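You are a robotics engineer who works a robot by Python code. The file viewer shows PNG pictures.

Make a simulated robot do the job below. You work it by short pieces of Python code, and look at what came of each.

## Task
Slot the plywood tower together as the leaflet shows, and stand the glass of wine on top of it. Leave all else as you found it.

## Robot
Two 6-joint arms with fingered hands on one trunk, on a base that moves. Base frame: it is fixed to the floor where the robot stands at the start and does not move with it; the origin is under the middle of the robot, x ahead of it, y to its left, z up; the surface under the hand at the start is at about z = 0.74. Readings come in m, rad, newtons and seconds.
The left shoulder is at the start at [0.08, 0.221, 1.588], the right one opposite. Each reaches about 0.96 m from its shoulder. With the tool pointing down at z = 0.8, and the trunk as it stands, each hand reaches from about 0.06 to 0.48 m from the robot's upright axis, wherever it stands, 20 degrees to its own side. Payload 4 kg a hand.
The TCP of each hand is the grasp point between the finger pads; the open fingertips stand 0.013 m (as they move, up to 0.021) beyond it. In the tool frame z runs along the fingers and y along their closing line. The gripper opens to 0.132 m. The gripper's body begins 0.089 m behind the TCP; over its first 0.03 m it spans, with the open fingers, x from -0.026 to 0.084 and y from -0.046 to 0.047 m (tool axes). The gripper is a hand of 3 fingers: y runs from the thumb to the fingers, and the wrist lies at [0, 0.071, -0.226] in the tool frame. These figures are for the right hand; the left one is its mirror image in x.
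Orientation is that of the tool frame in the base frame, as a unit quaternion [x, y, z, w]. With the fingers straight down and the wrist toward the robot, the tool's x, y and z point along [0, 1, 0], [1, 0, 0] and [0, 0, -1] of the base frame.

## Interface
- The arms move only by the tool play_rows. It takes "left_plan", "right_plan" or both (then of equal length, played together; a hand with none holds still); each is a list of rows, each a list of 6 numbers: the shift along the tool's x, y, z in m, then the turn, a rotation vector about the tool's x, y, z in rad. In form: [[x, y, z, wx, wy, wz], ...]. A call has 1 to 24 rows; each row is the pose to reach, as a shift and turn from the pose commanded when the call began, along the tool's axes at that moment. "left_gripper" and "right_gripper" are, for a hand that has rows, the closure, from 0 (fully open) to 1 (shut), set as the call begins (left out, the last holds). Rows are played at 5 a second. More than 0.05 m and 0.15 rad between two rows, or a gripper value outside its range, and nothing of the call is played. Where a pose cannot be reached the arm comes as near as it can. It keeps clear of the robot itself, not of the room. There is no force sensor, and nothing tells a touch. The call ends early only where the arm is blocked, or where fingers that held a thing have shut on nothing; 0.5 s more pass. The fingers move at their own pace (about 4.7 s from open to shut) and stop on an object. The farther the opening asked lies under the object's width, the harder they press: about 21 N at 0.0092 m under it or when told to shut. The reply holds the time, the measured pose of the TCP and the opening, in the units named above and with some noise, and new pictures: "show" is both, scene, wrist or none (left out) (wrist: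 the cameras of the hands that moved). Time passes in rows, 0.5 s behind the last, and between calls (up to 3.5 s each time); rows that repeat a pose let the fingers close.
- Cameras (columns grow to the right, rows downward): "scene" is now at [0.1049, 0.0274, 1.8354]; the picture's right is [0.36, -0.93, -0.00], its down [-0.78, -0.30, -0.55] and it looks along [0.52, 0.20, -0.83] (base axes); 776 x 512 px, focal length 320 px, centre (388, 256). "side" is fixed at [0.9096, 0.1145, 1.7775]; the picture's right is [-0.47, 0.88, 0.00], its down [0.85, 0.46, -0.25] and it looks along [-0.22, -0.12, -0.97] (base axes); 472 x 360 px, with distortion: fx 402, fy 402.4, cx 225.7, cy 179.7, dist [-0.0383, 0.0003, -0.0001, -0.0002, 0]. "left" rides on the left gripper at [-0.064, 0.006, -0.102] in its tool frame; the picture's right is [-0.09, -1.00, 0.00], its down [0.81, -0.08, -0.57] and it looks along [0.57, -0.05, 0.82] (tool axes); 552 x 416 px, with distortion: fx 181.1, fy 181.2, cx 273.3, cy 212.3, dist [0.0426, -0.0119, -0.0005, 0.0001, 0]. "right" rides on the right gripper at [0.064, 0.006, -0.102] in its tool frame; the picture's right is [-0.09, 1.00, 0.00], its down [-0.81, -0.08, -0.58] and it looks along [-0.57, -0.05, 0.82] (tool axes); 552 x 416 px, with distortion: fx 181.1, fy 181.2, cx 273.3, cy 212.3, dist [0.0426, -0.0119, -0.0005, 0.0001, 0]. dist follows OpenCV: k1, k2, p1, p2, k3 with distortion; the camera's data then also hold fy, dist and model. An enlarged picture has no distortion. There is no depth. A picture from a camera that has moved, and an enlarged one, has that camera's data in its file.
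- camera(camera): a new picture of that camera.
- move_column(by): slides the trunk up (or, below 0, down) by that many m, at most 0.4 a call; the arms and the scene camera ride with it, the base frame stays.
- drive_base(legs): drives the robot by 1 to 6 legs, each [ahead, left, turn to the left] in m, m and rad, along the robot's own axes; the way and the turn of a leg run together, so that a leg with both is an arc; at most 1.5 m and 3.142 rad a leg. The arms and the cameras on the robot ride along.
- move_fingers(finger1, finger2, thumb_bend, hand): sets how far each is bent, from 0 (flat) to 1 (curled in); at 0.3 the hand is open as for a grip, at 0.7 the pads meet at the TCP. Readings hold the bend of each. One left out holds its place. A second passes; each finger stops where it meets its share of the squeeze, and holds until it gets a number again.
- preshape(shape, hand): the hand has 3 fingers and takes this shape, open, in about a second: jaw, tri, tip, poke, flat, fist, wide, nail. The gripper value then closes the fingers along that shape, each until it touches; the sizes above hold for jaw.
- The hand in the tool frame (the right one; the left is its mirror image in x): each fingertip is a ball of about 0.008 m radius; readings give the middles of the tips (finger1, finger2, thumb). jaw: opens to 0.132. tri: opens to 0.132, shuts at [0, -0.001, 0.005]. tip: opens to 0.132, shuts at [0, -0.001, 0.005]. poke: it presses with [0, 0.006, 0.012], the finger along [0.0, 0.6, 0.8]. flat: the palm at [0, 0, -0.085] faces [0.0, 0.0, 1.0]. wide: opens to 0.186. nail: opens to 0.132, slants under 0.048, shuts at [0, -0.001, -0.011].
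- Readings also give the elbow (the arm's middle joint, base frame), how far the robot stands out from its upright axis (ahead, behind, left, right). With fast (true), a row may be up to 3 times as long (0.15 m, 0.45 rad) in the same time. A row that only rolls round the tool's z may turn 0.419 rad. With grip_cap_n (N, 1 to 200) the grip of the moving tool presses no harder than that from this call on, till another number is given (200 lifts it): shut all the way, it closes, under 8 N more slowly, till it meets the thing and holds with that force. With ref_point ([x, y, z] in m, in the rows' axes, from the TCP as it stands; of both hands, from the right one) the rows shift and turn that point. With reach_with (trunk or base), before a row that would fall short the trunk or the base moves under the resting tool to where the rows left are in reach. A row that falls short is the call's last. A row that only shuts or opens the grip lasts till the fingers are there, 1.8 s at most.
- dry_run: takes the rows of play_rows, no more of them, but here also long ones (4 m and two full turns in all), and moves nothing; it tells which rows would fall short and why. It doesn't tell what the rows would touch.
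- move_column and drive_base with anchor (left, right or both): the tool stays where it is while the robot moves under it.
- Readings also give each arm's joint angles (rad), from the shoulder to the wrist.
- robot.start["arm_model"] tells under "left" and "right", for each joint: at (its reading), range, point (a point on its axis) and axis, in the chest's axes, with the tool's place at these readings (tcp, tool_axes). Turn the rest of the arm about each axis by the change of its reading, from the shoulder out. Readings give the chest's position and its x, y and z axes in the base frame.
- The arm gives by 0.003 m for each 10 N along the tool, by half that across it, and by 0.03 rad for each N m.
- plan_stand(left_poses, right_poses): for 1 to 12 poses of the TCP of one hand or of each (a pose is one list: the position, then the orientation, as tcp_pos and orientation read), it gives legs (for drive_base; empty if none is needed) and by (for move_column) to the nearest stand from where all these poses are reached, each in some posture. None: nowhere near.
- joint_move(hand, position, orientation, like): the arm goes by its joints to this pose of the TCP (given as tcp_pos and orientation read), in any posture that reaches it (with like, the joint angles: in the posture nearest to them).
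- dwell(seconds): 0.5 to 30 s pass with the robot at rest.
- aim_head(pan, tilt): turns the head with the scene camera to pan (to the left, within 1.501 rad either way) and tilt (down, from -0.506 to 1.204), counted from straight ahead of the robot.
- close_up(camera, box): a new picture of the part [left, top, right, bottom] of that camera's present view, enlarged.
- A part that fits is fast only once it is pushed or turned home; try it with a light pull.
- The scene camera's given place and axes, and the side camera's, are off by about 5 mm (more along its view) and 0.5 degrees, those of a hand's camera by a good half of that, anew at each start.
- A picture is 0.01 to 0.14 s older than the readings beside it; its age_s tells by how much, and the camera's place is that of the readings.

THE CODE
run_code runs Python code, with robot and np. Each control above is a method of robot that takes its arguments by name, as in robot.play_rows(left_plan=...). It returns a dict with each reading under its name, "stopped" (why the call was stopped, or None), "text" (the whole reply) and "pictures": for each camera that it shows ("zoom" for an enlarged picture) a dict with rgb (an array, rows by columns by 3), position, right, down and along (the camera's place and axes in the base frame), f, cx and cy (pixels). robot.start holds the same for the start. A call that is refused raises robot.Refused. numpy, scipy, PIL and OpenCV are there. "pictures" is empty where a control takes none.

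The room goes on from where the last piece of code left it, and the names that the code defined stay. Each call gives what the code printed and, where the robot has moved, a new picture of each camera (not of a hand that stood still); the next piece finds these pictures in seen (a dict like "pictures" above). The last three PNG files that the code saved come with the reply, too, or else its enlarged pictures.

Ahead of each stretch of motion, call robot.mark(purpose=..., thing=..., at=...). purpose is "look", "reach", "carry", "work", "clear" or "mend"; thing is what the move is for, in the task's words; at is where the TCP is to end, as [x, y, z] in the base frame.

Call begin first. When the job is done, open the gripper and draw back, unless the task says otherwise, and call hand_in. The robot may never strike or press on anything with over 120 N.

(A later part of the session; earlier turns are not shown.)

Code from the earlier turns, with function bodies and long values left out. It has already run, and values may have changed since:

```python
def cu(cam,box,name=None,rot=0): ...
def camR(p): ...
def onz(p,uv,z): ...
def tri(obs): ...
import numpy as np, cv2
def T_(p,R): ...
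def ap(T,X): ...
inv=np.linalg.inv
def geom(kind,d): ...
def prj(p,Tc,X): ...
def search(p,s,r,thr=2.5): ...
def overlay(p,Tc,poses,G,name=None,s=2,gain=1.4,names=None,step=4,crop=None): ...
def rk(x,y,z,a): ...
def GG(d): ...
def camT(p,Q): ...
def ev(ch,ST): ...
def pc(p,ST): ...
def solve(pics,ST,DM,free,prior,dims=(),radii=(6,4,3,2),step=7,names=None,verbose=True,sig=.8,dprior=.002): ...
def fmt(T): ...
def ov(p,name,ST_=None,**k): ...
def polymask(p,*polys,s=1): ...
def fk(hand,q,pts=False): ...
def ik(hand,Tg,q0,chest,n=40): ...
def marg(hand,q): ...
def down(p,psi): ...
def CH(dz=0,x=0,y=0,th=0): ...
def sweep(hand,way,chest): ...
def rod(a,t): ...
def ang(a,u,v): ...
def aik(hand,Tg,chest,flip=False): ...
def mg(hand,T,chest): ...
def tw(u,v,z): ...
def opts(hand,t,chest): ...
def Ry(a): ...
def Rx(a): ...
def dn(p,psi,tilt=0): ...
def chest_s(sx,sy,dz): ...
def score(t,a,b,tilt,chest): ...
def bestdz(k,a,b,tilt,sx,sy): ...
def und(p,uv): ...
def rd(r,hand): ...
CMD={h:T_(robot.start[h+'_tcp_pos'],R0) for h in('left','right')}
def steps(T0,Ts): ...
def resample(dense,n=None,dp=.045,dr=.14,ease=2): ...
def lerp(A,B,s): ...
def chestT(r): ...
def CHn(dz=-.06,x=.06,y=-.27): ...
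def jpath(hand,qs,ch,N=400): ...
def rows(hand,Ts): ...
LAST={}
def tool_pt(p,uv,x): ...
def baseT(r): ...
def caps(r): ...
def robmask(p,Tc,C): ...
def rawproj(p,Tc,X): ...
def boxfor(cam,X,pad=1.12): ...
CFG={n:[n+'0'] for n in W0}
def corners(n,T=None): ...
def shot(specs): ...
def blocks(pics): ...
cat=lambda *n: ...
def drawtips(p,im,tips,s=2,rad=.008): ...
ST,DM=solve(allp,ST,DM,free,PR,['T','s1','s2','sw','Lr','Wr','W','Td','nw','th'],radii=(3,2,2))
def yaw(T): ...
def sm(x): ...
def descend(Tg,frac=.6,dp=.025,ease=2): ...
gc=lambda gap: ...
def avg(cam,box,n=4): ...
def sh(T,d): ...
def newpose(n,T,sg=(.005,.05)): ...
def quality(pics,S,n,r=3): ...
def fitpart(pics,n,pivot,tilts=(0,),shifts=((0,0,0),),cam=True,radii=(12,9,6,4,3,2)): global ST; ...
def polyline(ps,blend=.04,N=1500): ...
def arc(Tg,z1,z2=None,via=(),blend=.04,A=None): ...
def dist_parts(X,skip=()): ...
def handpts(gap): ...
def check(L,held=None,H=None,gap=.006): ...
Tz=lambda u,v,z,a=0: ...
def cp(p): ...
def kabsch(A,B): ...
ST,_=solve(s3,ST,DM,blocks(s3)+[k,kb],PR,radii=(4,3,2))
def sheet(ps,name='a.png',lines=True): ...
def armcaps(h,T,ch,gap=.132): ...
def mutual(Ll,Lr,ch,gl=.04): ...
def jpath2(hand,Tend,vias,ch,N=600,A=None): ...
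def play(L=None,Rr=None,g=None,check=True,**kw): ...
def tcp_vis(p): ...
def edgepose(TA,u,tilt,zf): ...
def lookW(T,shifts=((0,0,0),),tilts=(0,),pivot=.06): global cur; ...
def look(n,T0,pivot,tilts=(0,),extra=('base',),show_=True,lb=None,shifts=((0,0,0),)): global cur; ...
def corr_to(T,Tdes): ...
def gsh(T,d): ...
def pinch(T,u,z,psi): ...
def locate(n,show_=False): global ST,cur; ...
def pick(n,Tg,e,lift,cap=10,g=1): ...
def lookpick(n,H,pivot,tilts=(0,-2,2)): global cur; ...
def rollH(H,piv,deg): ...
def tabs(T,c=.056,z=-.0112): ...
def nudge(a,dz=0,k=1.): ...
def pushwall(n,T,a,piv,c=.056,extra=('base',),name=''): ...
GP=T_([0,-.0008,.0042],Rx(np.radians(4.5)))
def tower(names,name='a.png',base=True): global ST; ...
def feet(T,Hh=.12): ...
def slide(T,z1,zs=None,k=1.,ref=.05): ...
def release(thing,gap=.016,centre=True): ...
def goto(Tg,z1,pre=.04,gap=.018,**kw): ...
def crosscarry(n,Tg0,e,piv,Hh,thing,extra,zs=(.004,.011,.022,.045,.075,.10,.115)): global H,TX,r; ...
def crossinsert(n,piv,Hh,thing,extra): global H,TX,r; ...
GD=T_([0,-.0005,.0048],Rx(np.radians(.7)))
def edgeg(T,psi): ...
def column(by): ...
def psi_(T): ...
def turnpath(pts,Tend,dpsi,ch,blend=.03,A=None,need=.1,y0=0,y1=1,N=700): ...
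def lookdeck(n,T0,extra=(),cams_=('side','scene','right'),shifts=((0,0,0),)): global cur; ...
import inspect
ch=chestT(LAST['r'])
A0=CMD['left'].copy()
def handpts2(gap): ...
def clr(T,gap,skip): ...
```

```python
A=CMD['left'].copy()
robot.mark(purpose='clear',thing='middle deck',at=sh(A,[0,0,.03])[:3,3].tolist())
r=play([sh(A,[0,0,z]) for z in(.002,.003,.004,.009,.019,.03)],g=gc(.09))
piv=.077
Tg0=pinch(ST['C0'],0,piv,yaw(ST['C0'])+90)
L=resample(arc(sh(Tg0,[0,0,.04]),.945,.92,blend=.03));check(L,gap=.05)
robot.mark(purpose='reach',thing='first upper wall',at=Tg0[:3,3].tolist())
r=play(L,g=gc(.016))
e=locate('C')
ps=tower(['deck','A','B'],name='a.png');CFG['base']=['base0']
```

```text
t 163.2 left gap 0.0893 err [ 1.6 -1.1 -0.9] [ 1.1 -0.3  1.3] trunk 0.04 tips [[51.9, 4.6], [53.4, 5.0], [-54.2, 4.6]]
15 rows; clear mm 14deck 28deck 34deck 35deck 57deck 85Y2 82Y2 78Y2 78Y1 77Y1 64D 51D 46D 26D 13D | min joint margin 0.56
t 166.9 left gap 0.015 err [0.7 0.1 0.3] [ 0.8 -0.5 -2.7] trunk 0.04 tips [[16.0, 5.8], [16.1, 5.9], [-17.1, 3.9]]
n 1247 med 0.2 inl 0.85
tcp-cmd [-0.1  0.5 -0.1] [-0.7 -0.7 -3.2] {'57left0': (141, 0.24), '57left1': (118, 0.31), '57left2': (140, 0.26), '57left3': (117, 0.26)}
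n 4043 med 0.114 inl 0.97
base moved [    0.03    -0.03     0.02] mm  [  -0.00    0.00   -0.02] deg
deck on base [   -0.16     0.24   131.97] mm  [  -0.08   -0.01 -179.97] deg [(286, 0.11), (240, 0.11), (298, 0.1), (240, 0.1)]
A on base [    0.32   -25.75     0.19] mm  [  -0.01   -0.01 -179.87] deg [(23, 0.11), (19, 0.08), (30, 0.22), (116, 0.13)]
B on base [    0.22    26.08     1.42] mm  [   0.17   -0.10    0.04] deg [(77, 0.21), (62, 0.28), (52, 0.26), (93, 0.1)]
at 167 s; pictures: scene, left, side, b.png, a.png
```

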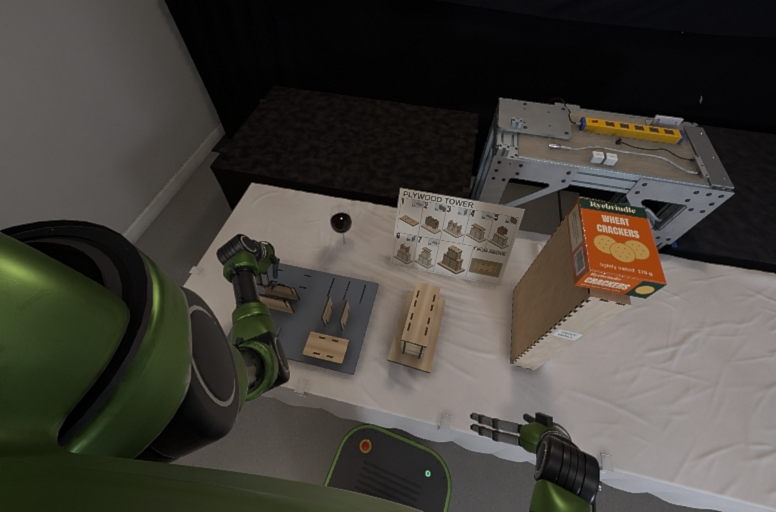

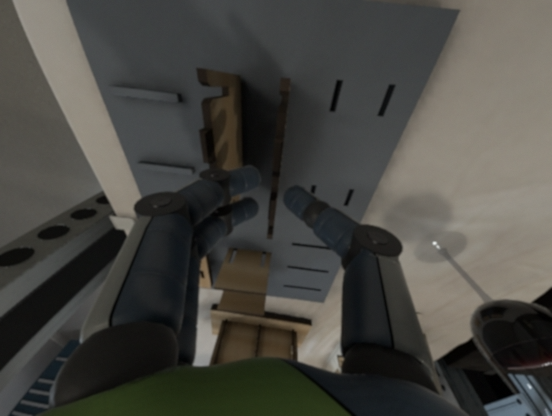

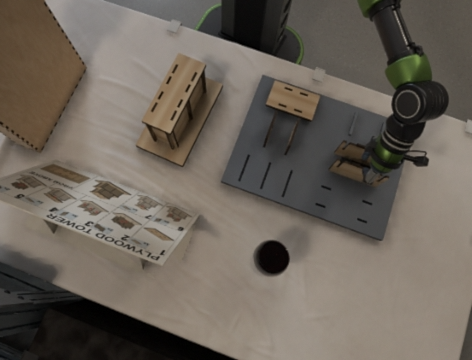

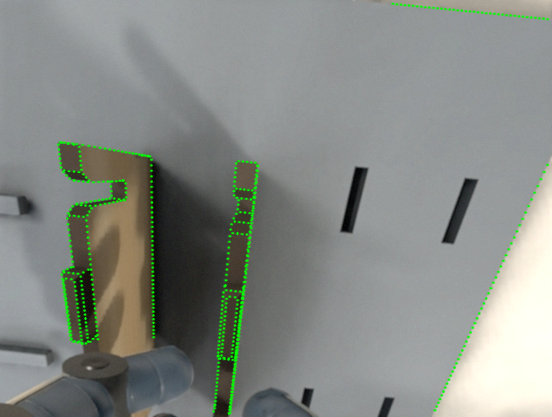

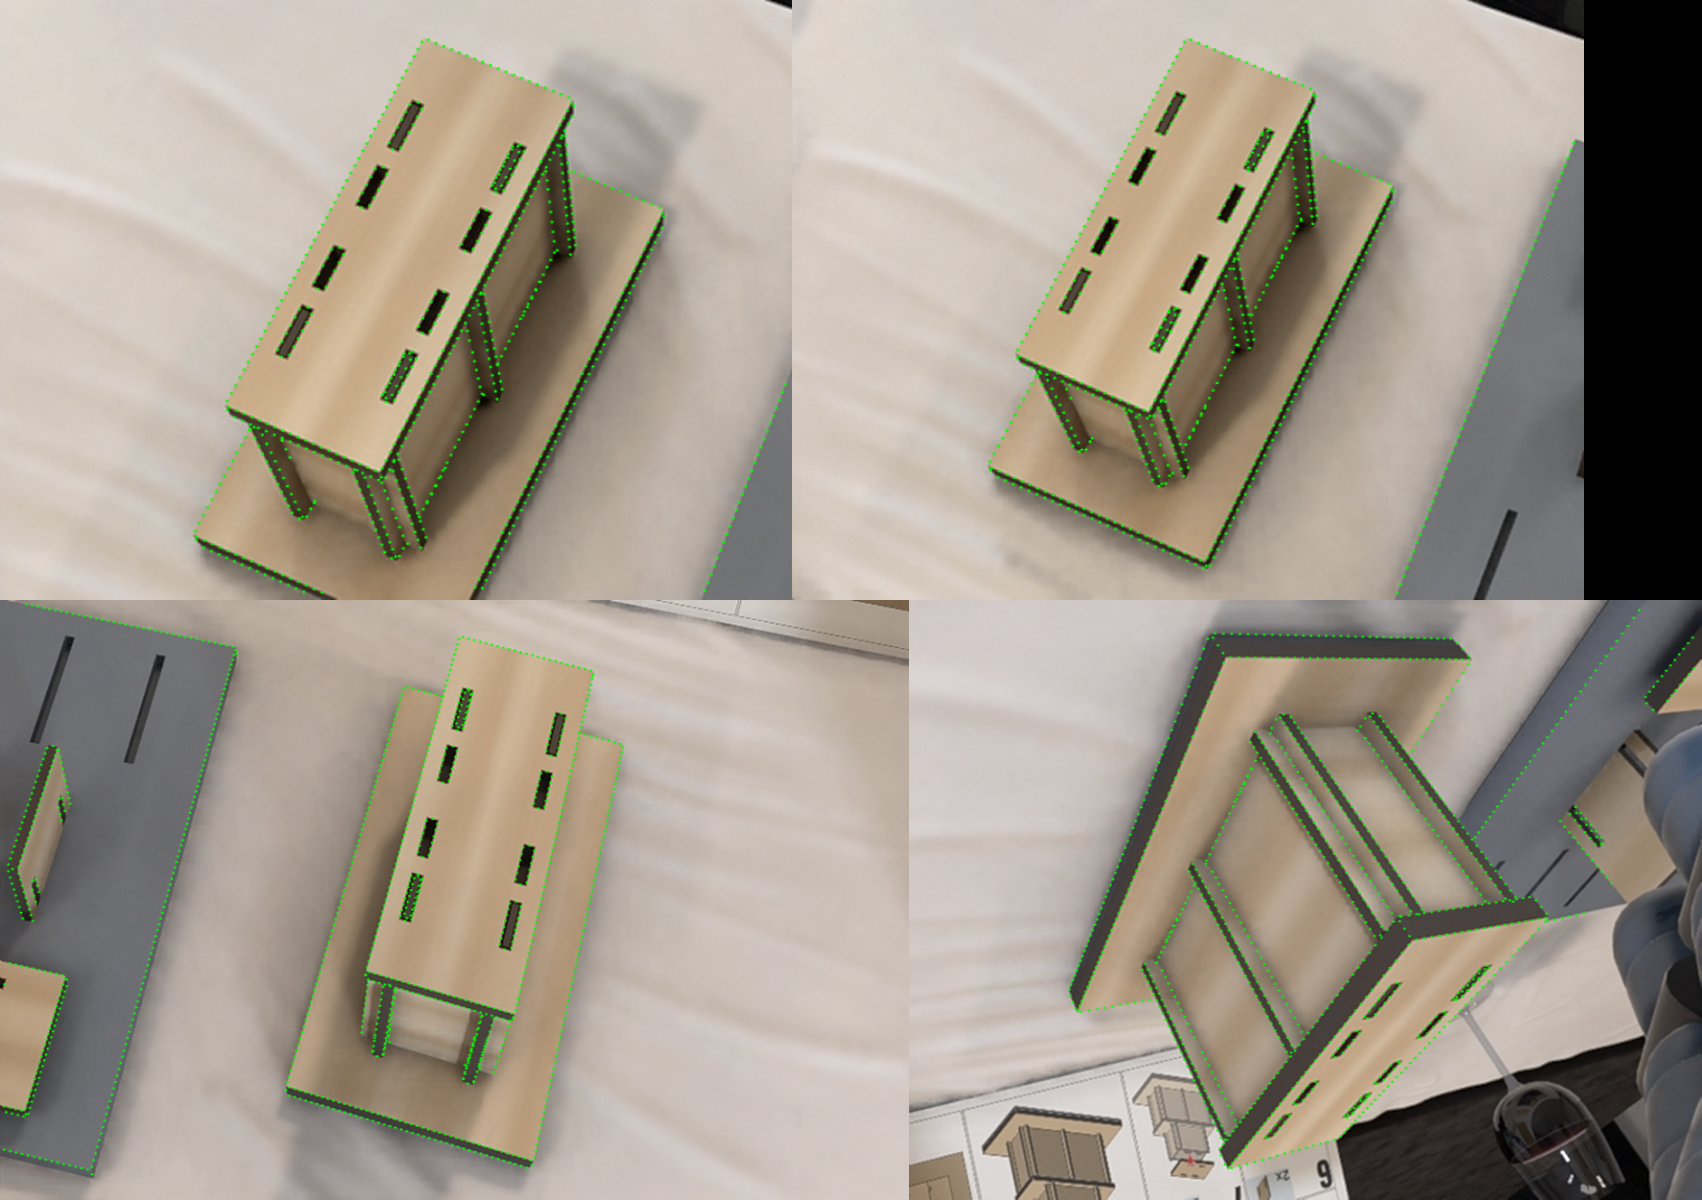

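```python
CFG['A']=['A_51'];CFG['B']=['B_51']
GL={}
def gshot(key,cam,box,node):
    p=cu(cam,box);T=T_(p['position'],camR(p));p['cam']=cam
    p['chain']=[T,cam] if cam=='side' else [T,node,cam];p['T']=ev(p['chain'],ST);GL[key]=p;return p
nl=cur[0]['chain'][1];print(nl,[p['chain'][1] for p in ps])
gshot('l57','left',[340,190,552,400],nl)
Tg=pick('C',Tg0,e,0);H=inv(Tg0)@ST['C0']
deckT=ev(CFG['deck'],ST)@Tz(0,0,0,180)
goal=ST['base0']@Tz(-.00015,-.026+.00024,.132,0.03)
robot.mark(purpose='carry',thing='first upper wall',at=(goal@inv(H))[:3,3].tolist())
r=play([sh(Tg,[0,0,z]) for z in (.004,.011,.022,.045,.075,.105,.125,.135)])
TX,H2=lookpick('C',H,piv)
```

```text
n57left ['n58scene', 'side', 'side', 'n58scene', 'n58right']
t 168.3 left gap 0.015 err [3.8 0.1 0. ] [ 0.8 -0.5 -2.7] trunk 0.04 tips [[16.0, 5.8], [16.1, 5.9], [-17.1, 3.9]]
t 169.8 left gap 0.0028 err [3.5 0.1 0. ] [ 0.8 -0.5 -2.7] trunk 0.04 tips [[9.3, 5.6], [7.6, 5.1], [-10.3, 4.1]]
t 171.8 left gap 0.0028 err [-0.4 -0.8 -0.7] [ 0.8 -0.5 -2.7] trunk 0.04 tips [[9.3, 5.6], [7.6, 5.1], [-10.3, 4.1]]
q [426, 426, 426] of 627
n 2138 med 0.215 inl 0.87
C [  516.13   283.71   896.39] mm  [   0.76    0.41   98.17] deg [0.07 0.05 0.11 0.56 1.1  0.38]
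{'59left0': (135, 0.33), '59left1': (205, 0.28), '59left2': (143, 0.33), '59side3': (186, 0.19), '59scene4': (156, 0.2)}
tcp-cmd [-0.4 -0.3 -1.4] [-0.9 -0.6 -3.8]
in hand [   -0.43    -5.42    80.12] mm  [ 176.28   -0.42  179.10] deg 
planned [   -0.02    -6.86    80.96] mm  [ 175.48    0.02  180.00] deg
at 172 s; pictures: scene, left, side, a.png
```

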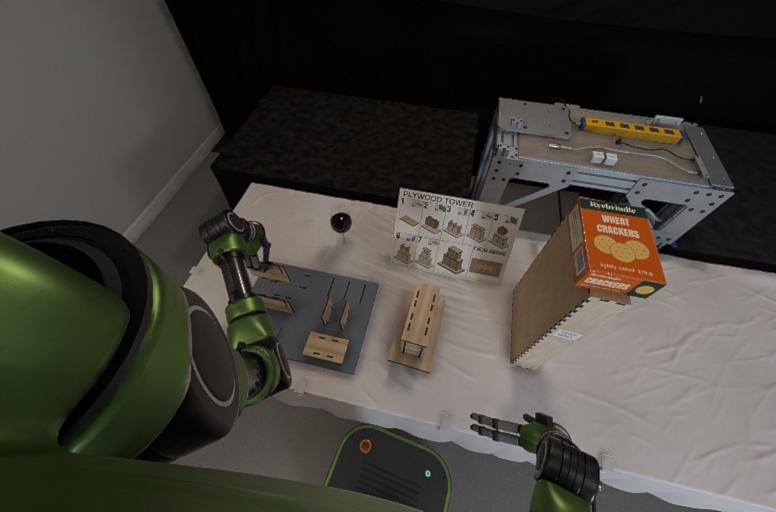

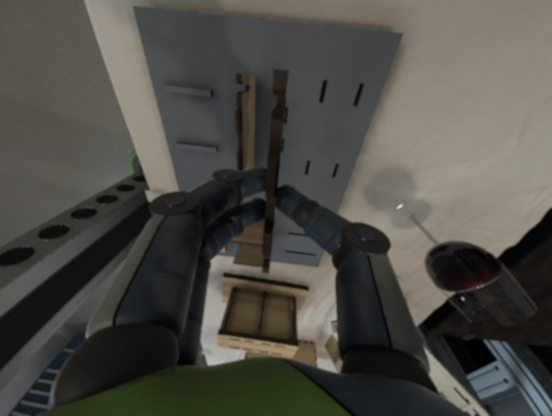

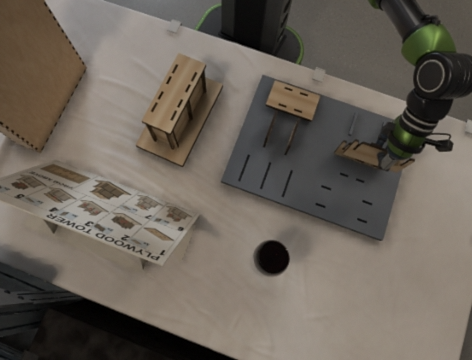

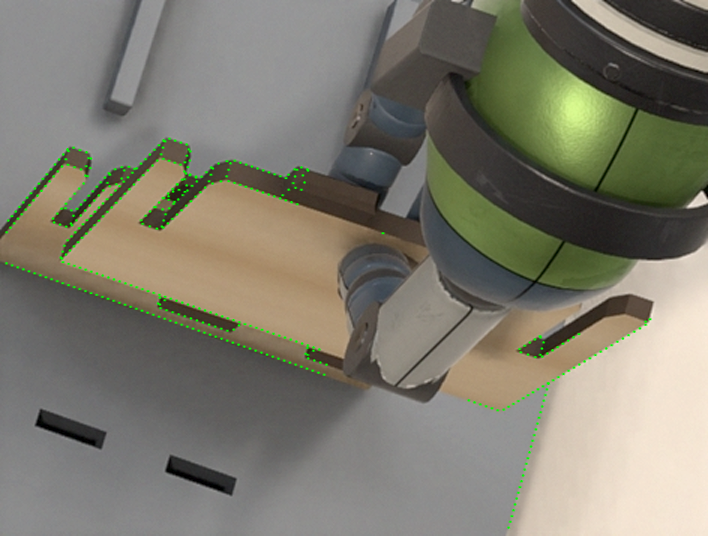

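```python
gshot('l59','left',[350,170,552,350],cur[0]['chain'][1])
H=rollH(H2,piv,.0)
Tg=sh(goal,[0,0,.0195])@inv(H)
A=CMD['left']
L=resample(arc(Tg,A[2,3]+.012,Tg[2,3]+.022,via=[[.55,.0,Tg[2,3]+.026]],blend=.02));check(L,'C',H)
r=play(L)
TX,H=look('C',rd(r,'left')@H,piv,(0,-1.5,1.5),extra=('deck',));a=tabs(TX,.022)
```

```text
15 rows; clear mm 111D/52D 119D/56D 124D/61D 135D/73D 152D/74Y1 154Y1/76Y1 158Y2/80Y2 162Y2/84Y2 158deck/92Y2 132deck/70deck 114deck/46deck 108deck/31deck 107deck/30deck 99deck/21deck 85deck/8deck | min joint margin 0.42
t 176.0 left gap 0.0028 err [ 1.3 -1.2 -0.5] [-5.1  2.5  0.3] trunk 0.04 tips [[9.3, 5.6], [7.6, 5.1], [-10.3, 4.1]]
q [384, 383, 382] of 609
n 2538 med 0.166 inl 0.91
C [  576.03  -229.98   911.06] mm  [  -0.28    0.17    3.86] deg [0.12 0.06 0.09 0.76 1.42 0.53]
{'60left0': (136, 0.39), '60left1': (213, 0.42), '60side2': (96, 0.34), '60scene3': (108, 0.36), '60right4': (236, 0.18)}
tcp-cmd [ 0.4 -0.9 -1.1] [-4.1  2.1  1.8]
in hand [   -0.39    -5.36    79.97] mm  [ 176.23   -0.45  179.11] deg
to goal [    0.07    -1.15    18.55] mm  [  -0.27    0.16    0.09] deg
tab tips [[0.04, -1.24, 7.42], [0.04, -1.17, 7.29]]
at 176 s; pictures: scene, left, side, a.png
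```

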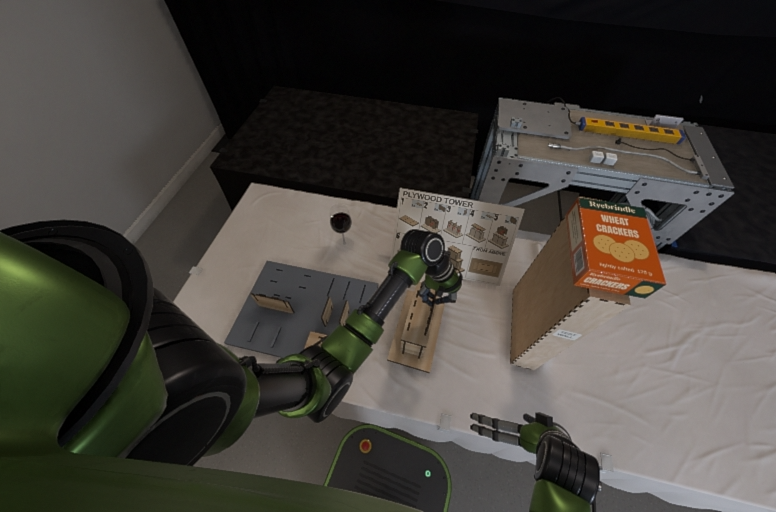

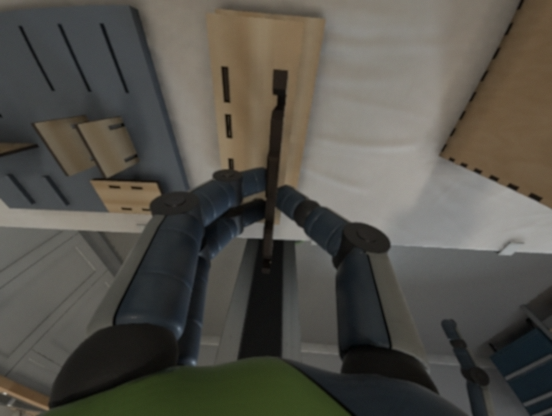

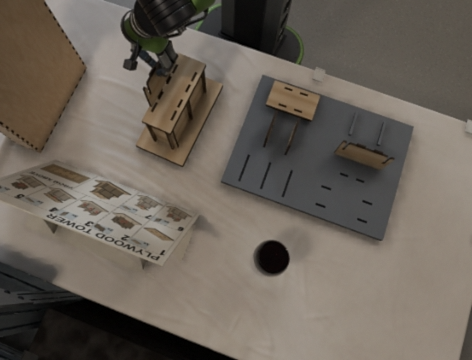

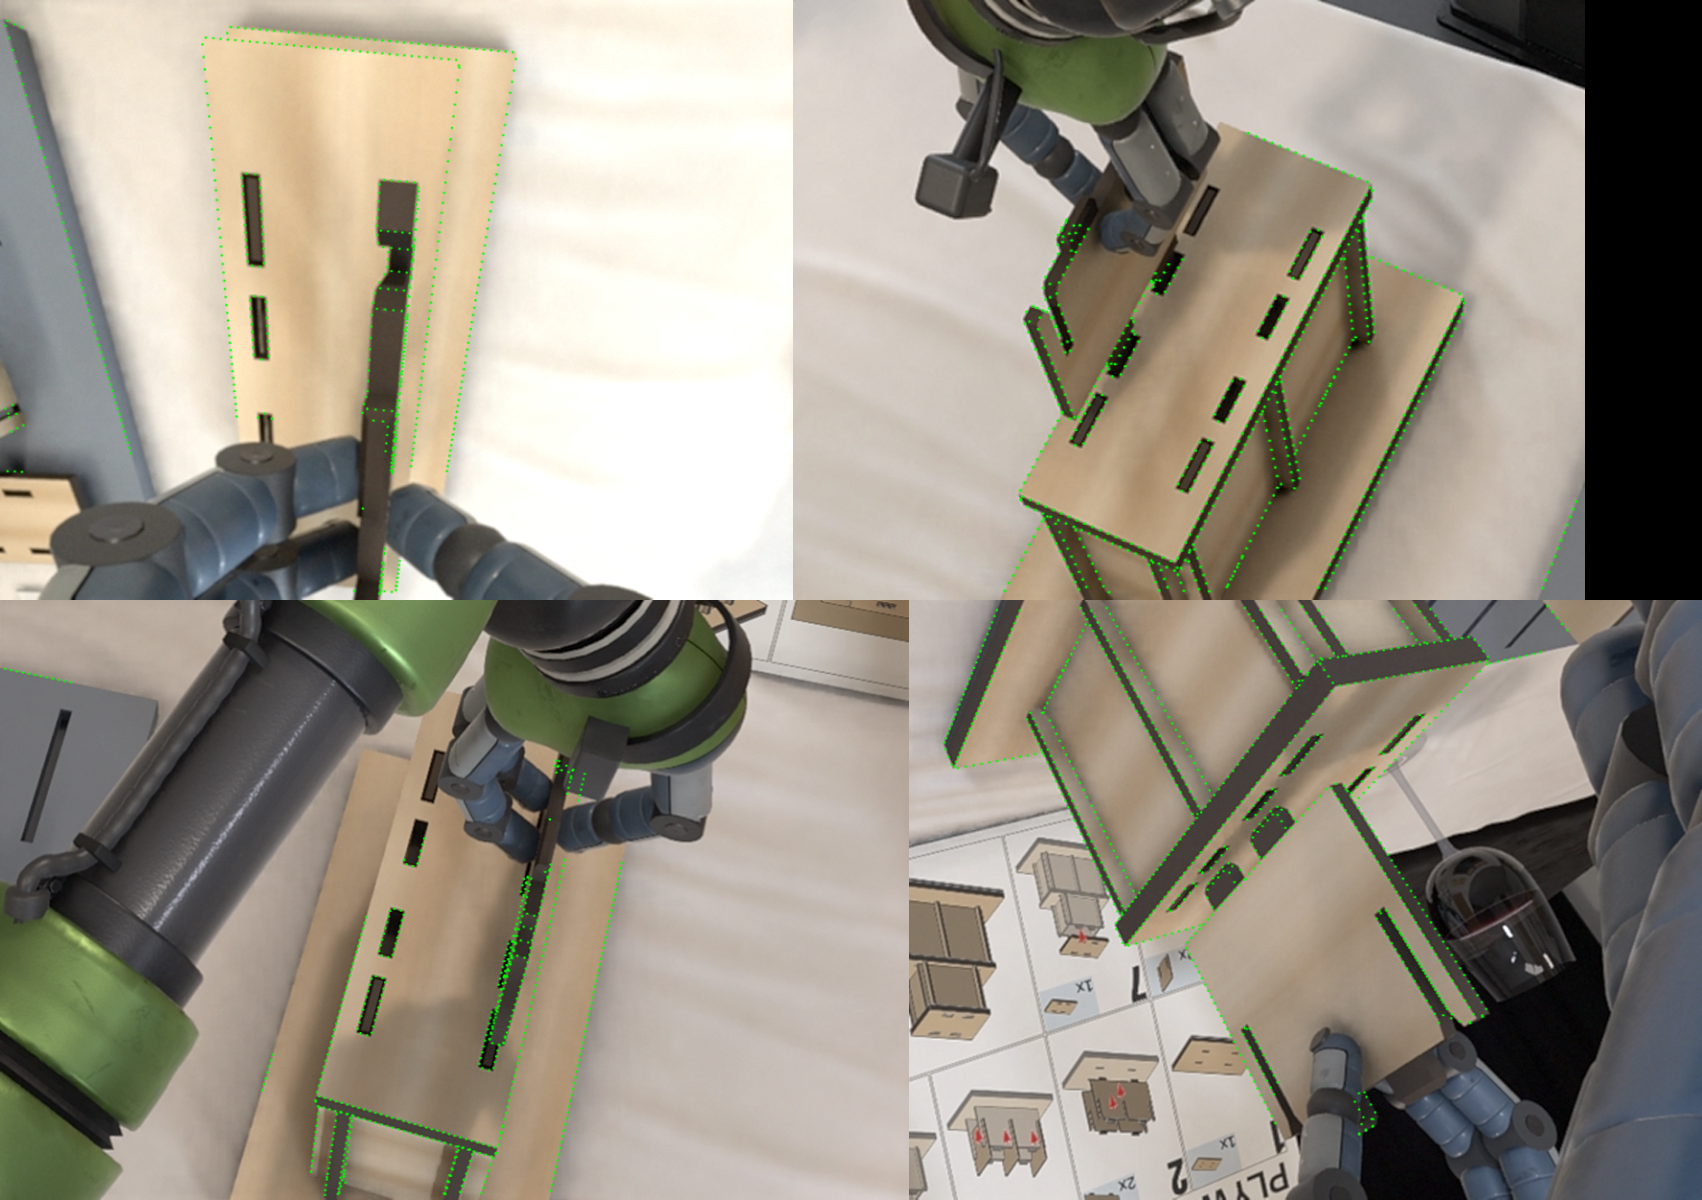

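```python
nudge(a,-.0052)
TX,H=look('C',goal@Tz(0,0,.0133),piv,(0,),extra=('deck',),show_=False);a=tabs(TX,.022)
if np.abs(a[:,:2]).max()<1.0:
    TX,H=pushwall('C',TX,a,piv,c=.022,extra=('deck',),name='first upper wall')
sheet(cur)
```

```text
t 176.7 left gap 0.0026 err [ 1.4 -0.3 -0.1] [-3.1  2.6 -1.7] trunk 0.04 tips [[9.3, 5.6], [7.6, 5.1], [-10.3, 4.1]]
q [378] of 615
n 2620 med 0.162 inl 0.89
C [  576.83  -228.26   907.35] mm  [  -0.38    0.00    3.47] deg [0.12 0.07 0.09 0.8  1.41 0.52]
{'61left0': (138, 0.37), '61left1': (220, 0.51), '61side2': (96, 0.31), '61scene3': (115, 0.49), '61right4': (239, 0.19)}
tcp-cmd [ 1.1 -0.2  0.4] [-4.3  2.8 -1.9]
in hand [   -0.66    -5.50    79.99] mm  [ 176.14   -0.23  179.27] deg
to goal [    0.98     0.52    14.84] mm  [  -0.38   -0.00   -0.29] deg
tab tips [[0.98, 0.56, 3.64], [0.98, 0.33, 3.64]]
t 178.3 left gap 0.0027 err [ 0.8 -0.9  4.2] [-5.  -1.5  0.2] trunk 0.04 tips [[8.4, 5.1], [7.6, 5.1], [-10.1, 2.1]]
q [409, 409, 313] of 561
n 2519 med 0.139 inl 0.93
C [  575.99  -229.20   892.56] mm  [  -0.29    0.21    3.39] deg [0.11 0.05 0.09 0.62 1.34 0.49]
{'62left0': (129, 0.14), '62left1': (212, 0.27), '62side2': (85, 0.14), '62scene3': (92, 0.33), '62right4': (225, 0.13)}
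tcp-cmd [1.2 0.  4. ] [-5.6 -0.4 -2.2]
in hand [   -0.08    -5.38    78.99] mm  [ 176.32   -0.61  179.37] deg
to goal [    0.08    -0.36     0.05] mm  [  -0.29    0.21   -0.38] deg
tab tips [[0.04, -0.27, -11.07], [0.04, -0.56, -11.23]]
at 178 s; pictures: scene, left, side, a.png
```

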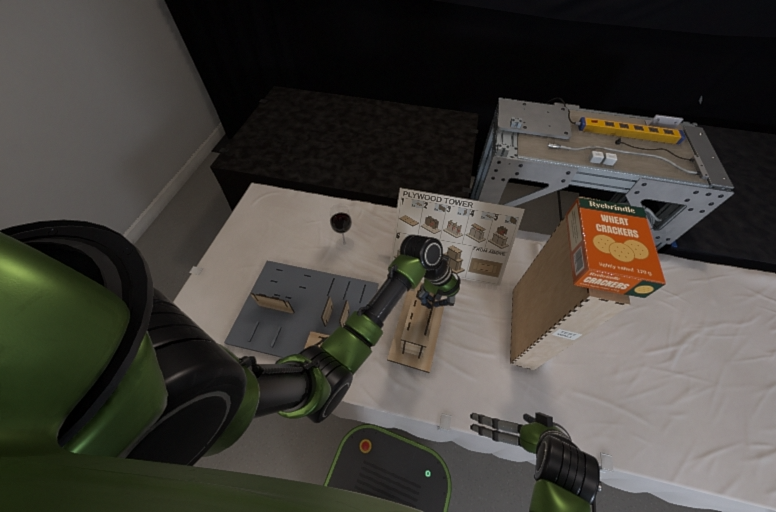

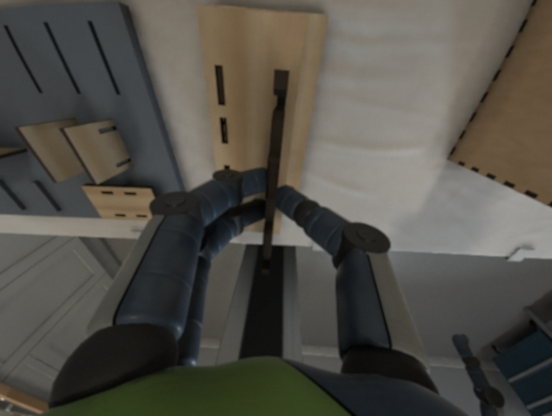

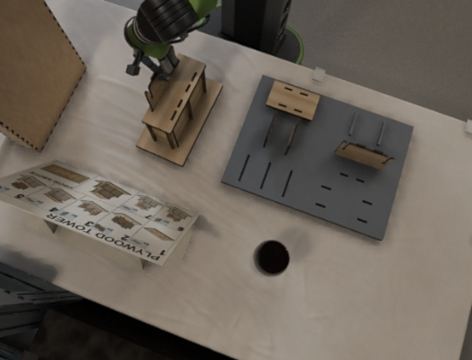

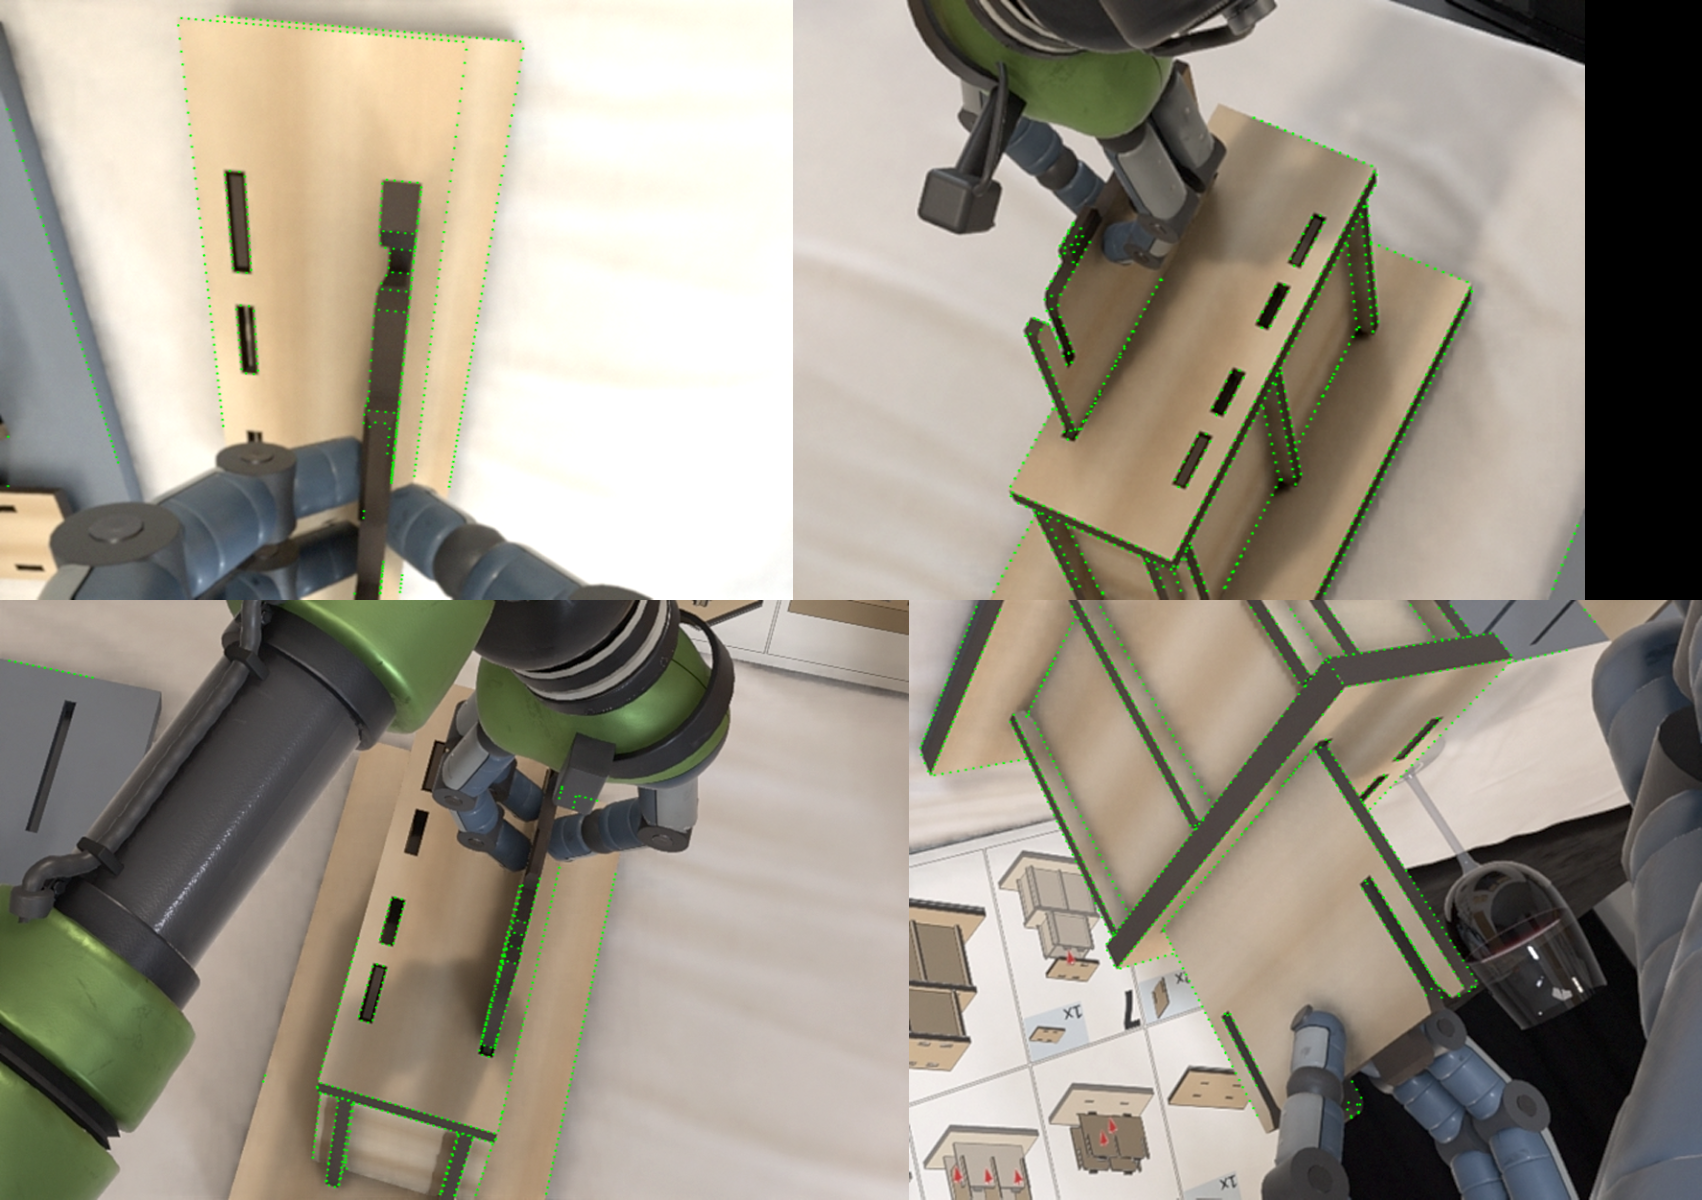

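```python
r=release('first upper wall',gap=.017,centre=False)
Tg0=pinch(ST['D0'],0,piv,yaw(ST['D0'])+90)
L=goto(Tg0,CMD['left'][2,3]+.055,z2=.92,via=[[.555,-.15,1.025]])
```

```text
t 179.4 left gap 0.017 err [ 2.3 -0.3  0.9] [-3.1  4.6 -1.6] trunk 0.04 tips [[15.6, 5.2], [16.3, 4.6], [-17.4, 3.9]]
17 rows; clear mm 5C 5C 5C 8C 14C 38C 69C 103C 141Y2 127Y2 118Y2 106Y1 92D 70D 53D 31D 14D | min joint margin 0.39
at 179 s; pictures: scene, left, side
```

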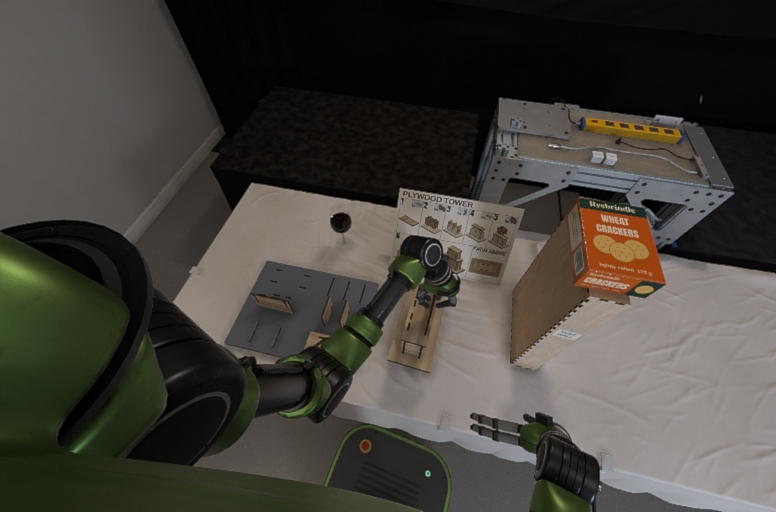

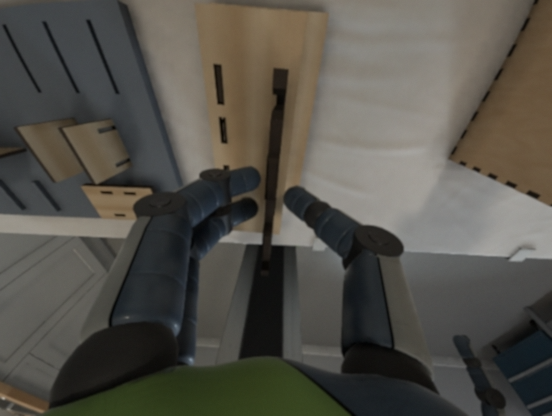

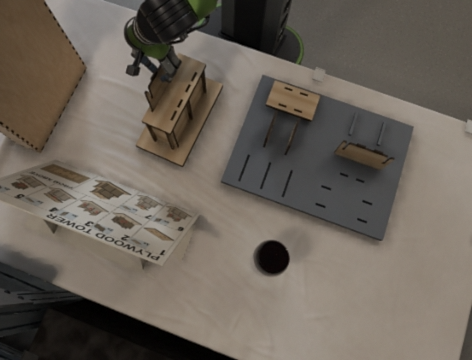

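```python
robot.mark(purpose='reach',thing='second upper wall',at=Tg0[:3,3].tolist())
r=play(L)
e=locate('D')
ps=tower(['deck','C'],name='a.png');CFG['base']=['base0']
```

```text
t 184.1 left gap 0.0176 err [2.5 1.2 0.4] [-3.6  3.4  0.2] trunk 0.04 tips [[15.6, 5.2], [17.6, 4.7], [-17.4, 3.9]]
n 980 med 0.225 inl 0.85
tcp-cmd [ 1.6  0.9 -1.2] [-2.2  2.7  1.3] {'63left0': (148, 0.3), '63left1': (129, 0.23), '63left2': (148, 0.28), '63left3': (115, 0.27)}
n 4155 med 0.12 inl 0.95
base moved [    0.04     0.01    -0.01] mm  [  -0.00   -0.00   -0.01] deg
deck on base [   -0.17     0.21   131.93] mm  [  -0.08    0.00 -179.96] deg [(241, 0.13), (176, 0.13), (262, 0.09), (127, 0.06)]
C on base [   -0.08   -26.15   132.06] mm  [  -0.27    0.15   -0.35] deg [(189, 0.17), (134, 0.16), (221, 0.23), (177, 0.18)]
at 184 s; pictures: scene, left, side, b.png, a.png
```

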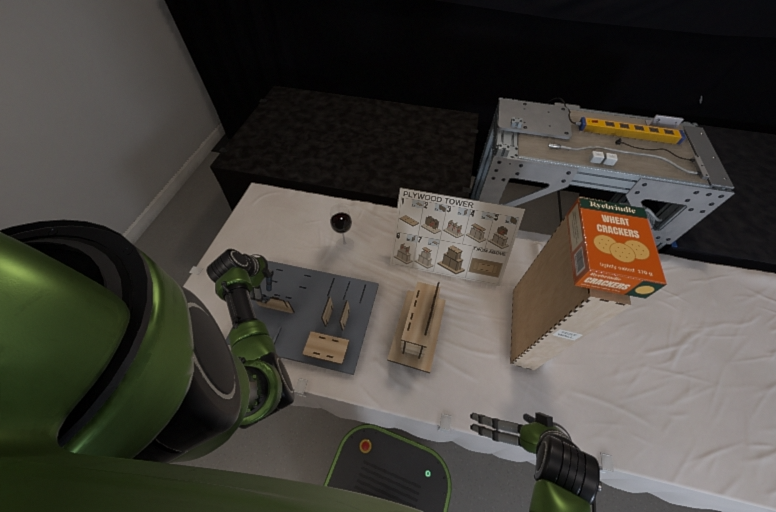

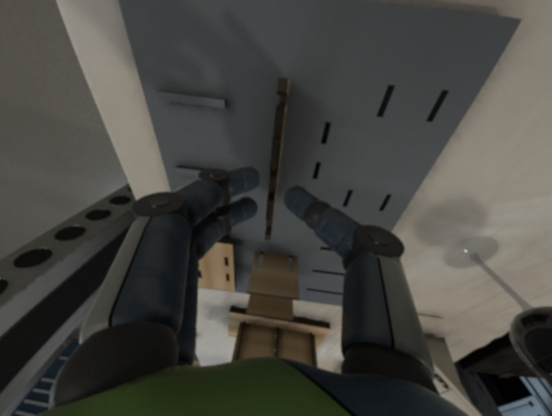

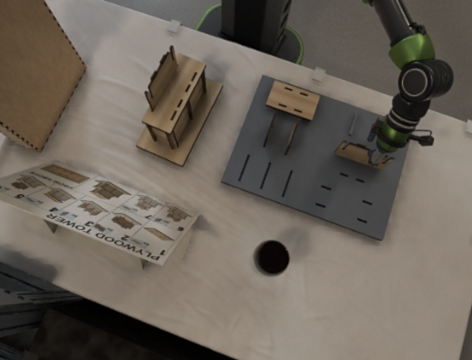

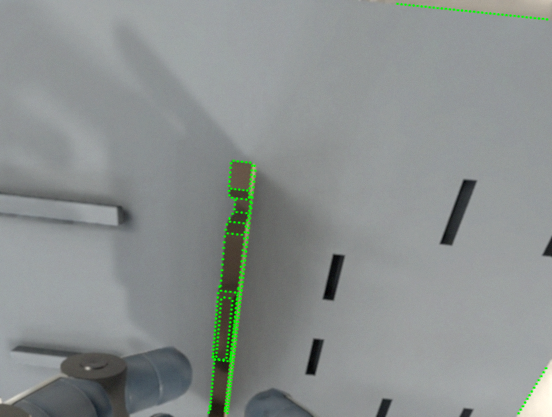

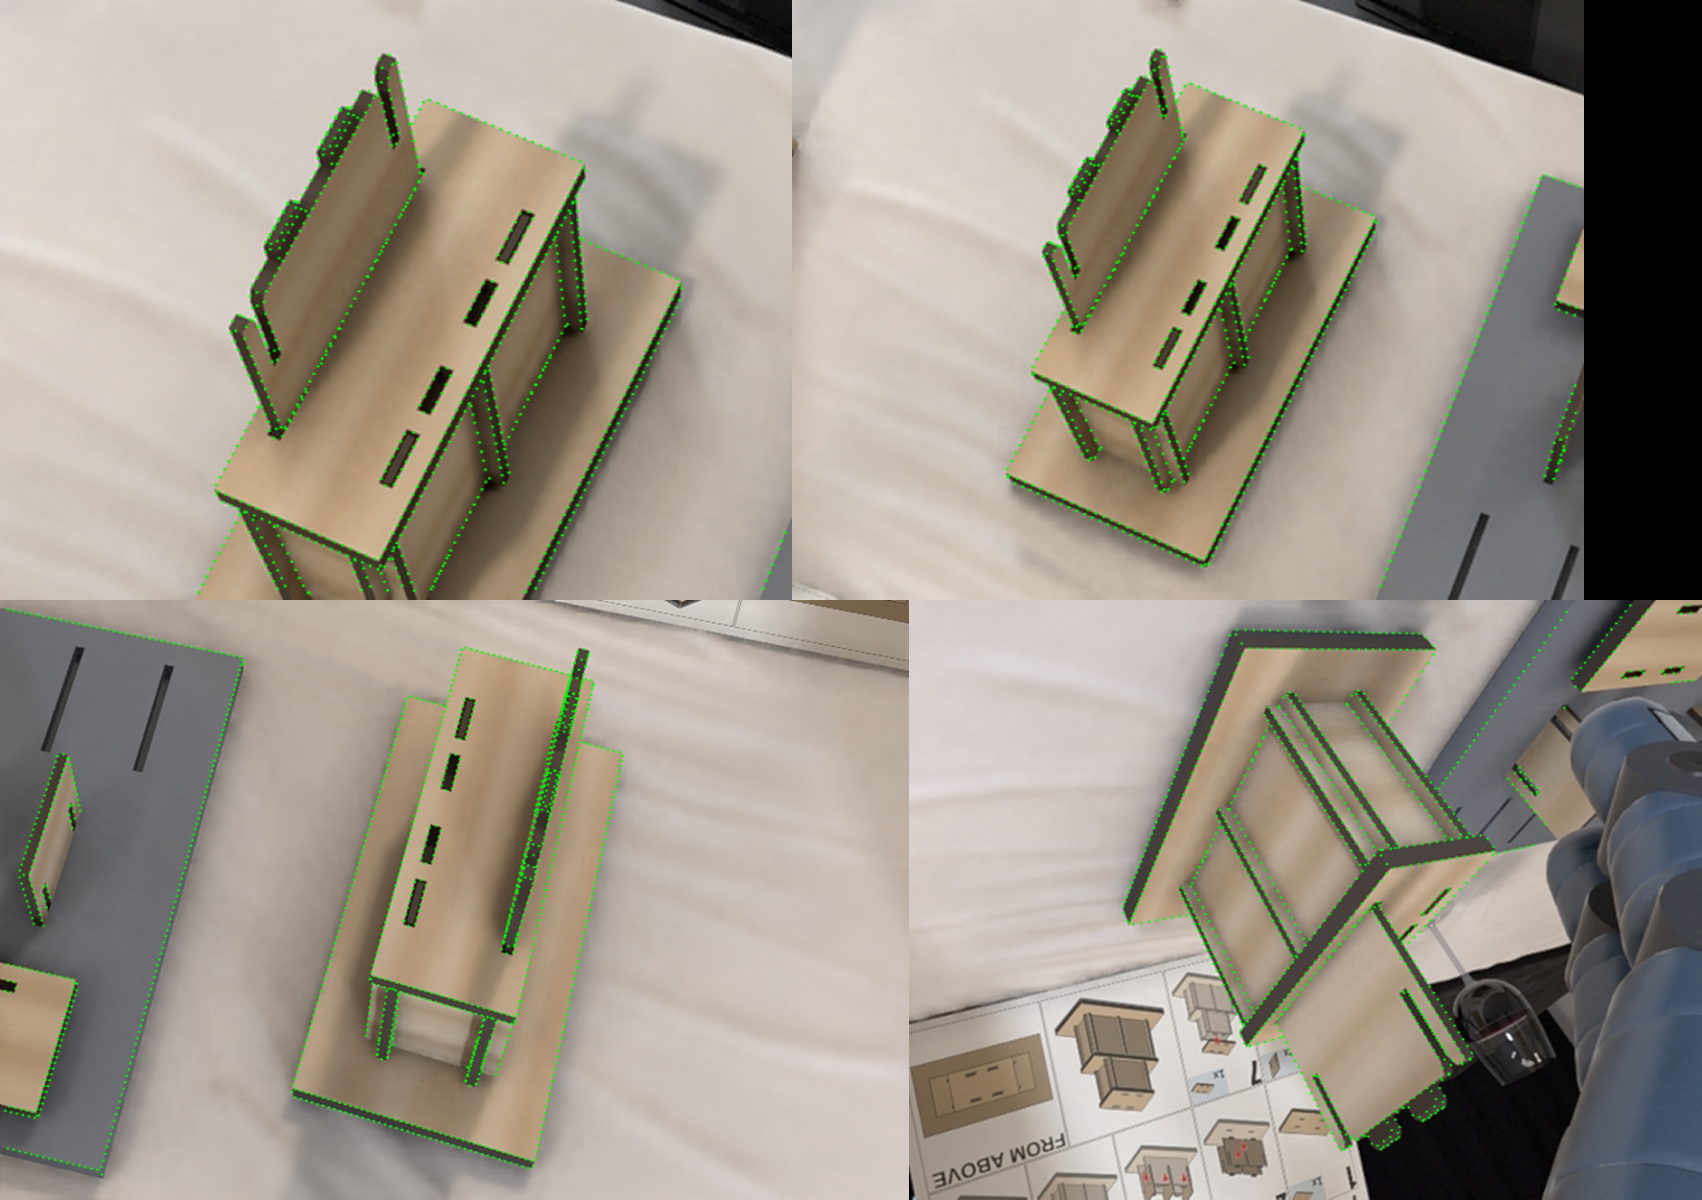

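```python
Tg=pick('D',Tg0,e+[.001,0,0],0);H=inv(Tg0)@ST['D0']
goal=ST['base0']@Tz(-.00015,.026+.0002,.132,0.03)
robot.mark(purpose='carry',thing='second upper wall',at=(goal@inv(H))[:3,3].tolist())
r=play([sh(Tg,[0,0,z]) for z in (.004,.011,.022,.045,.07,.085)])
TX,H2=lookpick('D',H,piv)
assert abs(H2[2,3]-H[2,3])<.004 and r['left_finger_gap']>.0015
gshot('l65','left',[350,170,552,380],cur[0]['chain'][1])
H=H2
Tg=sh(goal,[0,0,.0195])@inv(H)
A=CMD['left']
L=resample(arc(Tg,A[2,3]+.025,Tg[2,3]+.024,via=[[.53,.0,Tg[2,3]+.022]],blend=.02));check(L,'D',H)
```

```text
t 185.3 left gap 0.0176 err [1.2 0.4 0.1] [-3.6  3.4  0.2] trunk 0.04 tips [[15.6, 5.2], [17.6, 4.7], [-17.4, 3.9]]
t 186.8 left gap 0.0029 err [ 1.1 -0.1  0.1] [-3.6  3.4  0.2] trunk 0.04 tips [[8.0, 4.3], [8.2, 5.0], [-10.3, 4.5]]
t 188.5 left gap 0.0029 err [ 1.4 -1.5 -1.2] [0.8 2.3 2.9] trunk 0.04 tips [[8.0, 4.3], [8.2, 5.0], [-10.3, 4.5]]
q [405, 405, 365] of 601
n 1682 med 0.173 inl 0.88
D [  468.00   276.80   845.82] mm  [  -1.59   -0.37   97.73] deg [0.07 0.06 0.11 0.58 1.01 0.44]
{'65left0': (123, 0.2), '65left1': (180, 0.39), '65left2': (125, 0.2), '65side3': (234, 0.18), '65scene4': (127, 0.13)}
tcp-cmd [ 0.5 -1.2 -1.4] [-1.7  0.7  1. ]
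in hand [   -0.89    -9.03    81.42] mm  [ 173.85    0.45  179.75] deg 
planned [   -0.06    -6.81    80.96] mm  [ 175.52    0.04  180.00] deg
15 rows; clear mm 157rack/78rack 172rack/93rack 158Y1/73Y1 144Y1/58Y1 136Y1/54Y1 135Y1/54Y1 141Y1/63Y1 149Y2/70Y2 158Y2/78Y2 142C/91Y2 106C/74deck 75C/51deck 45C/32deck 22C/22deck 13C/8deck | min joint margin 0.33
at 188 s; pictures: scene, left, side, a.png
```

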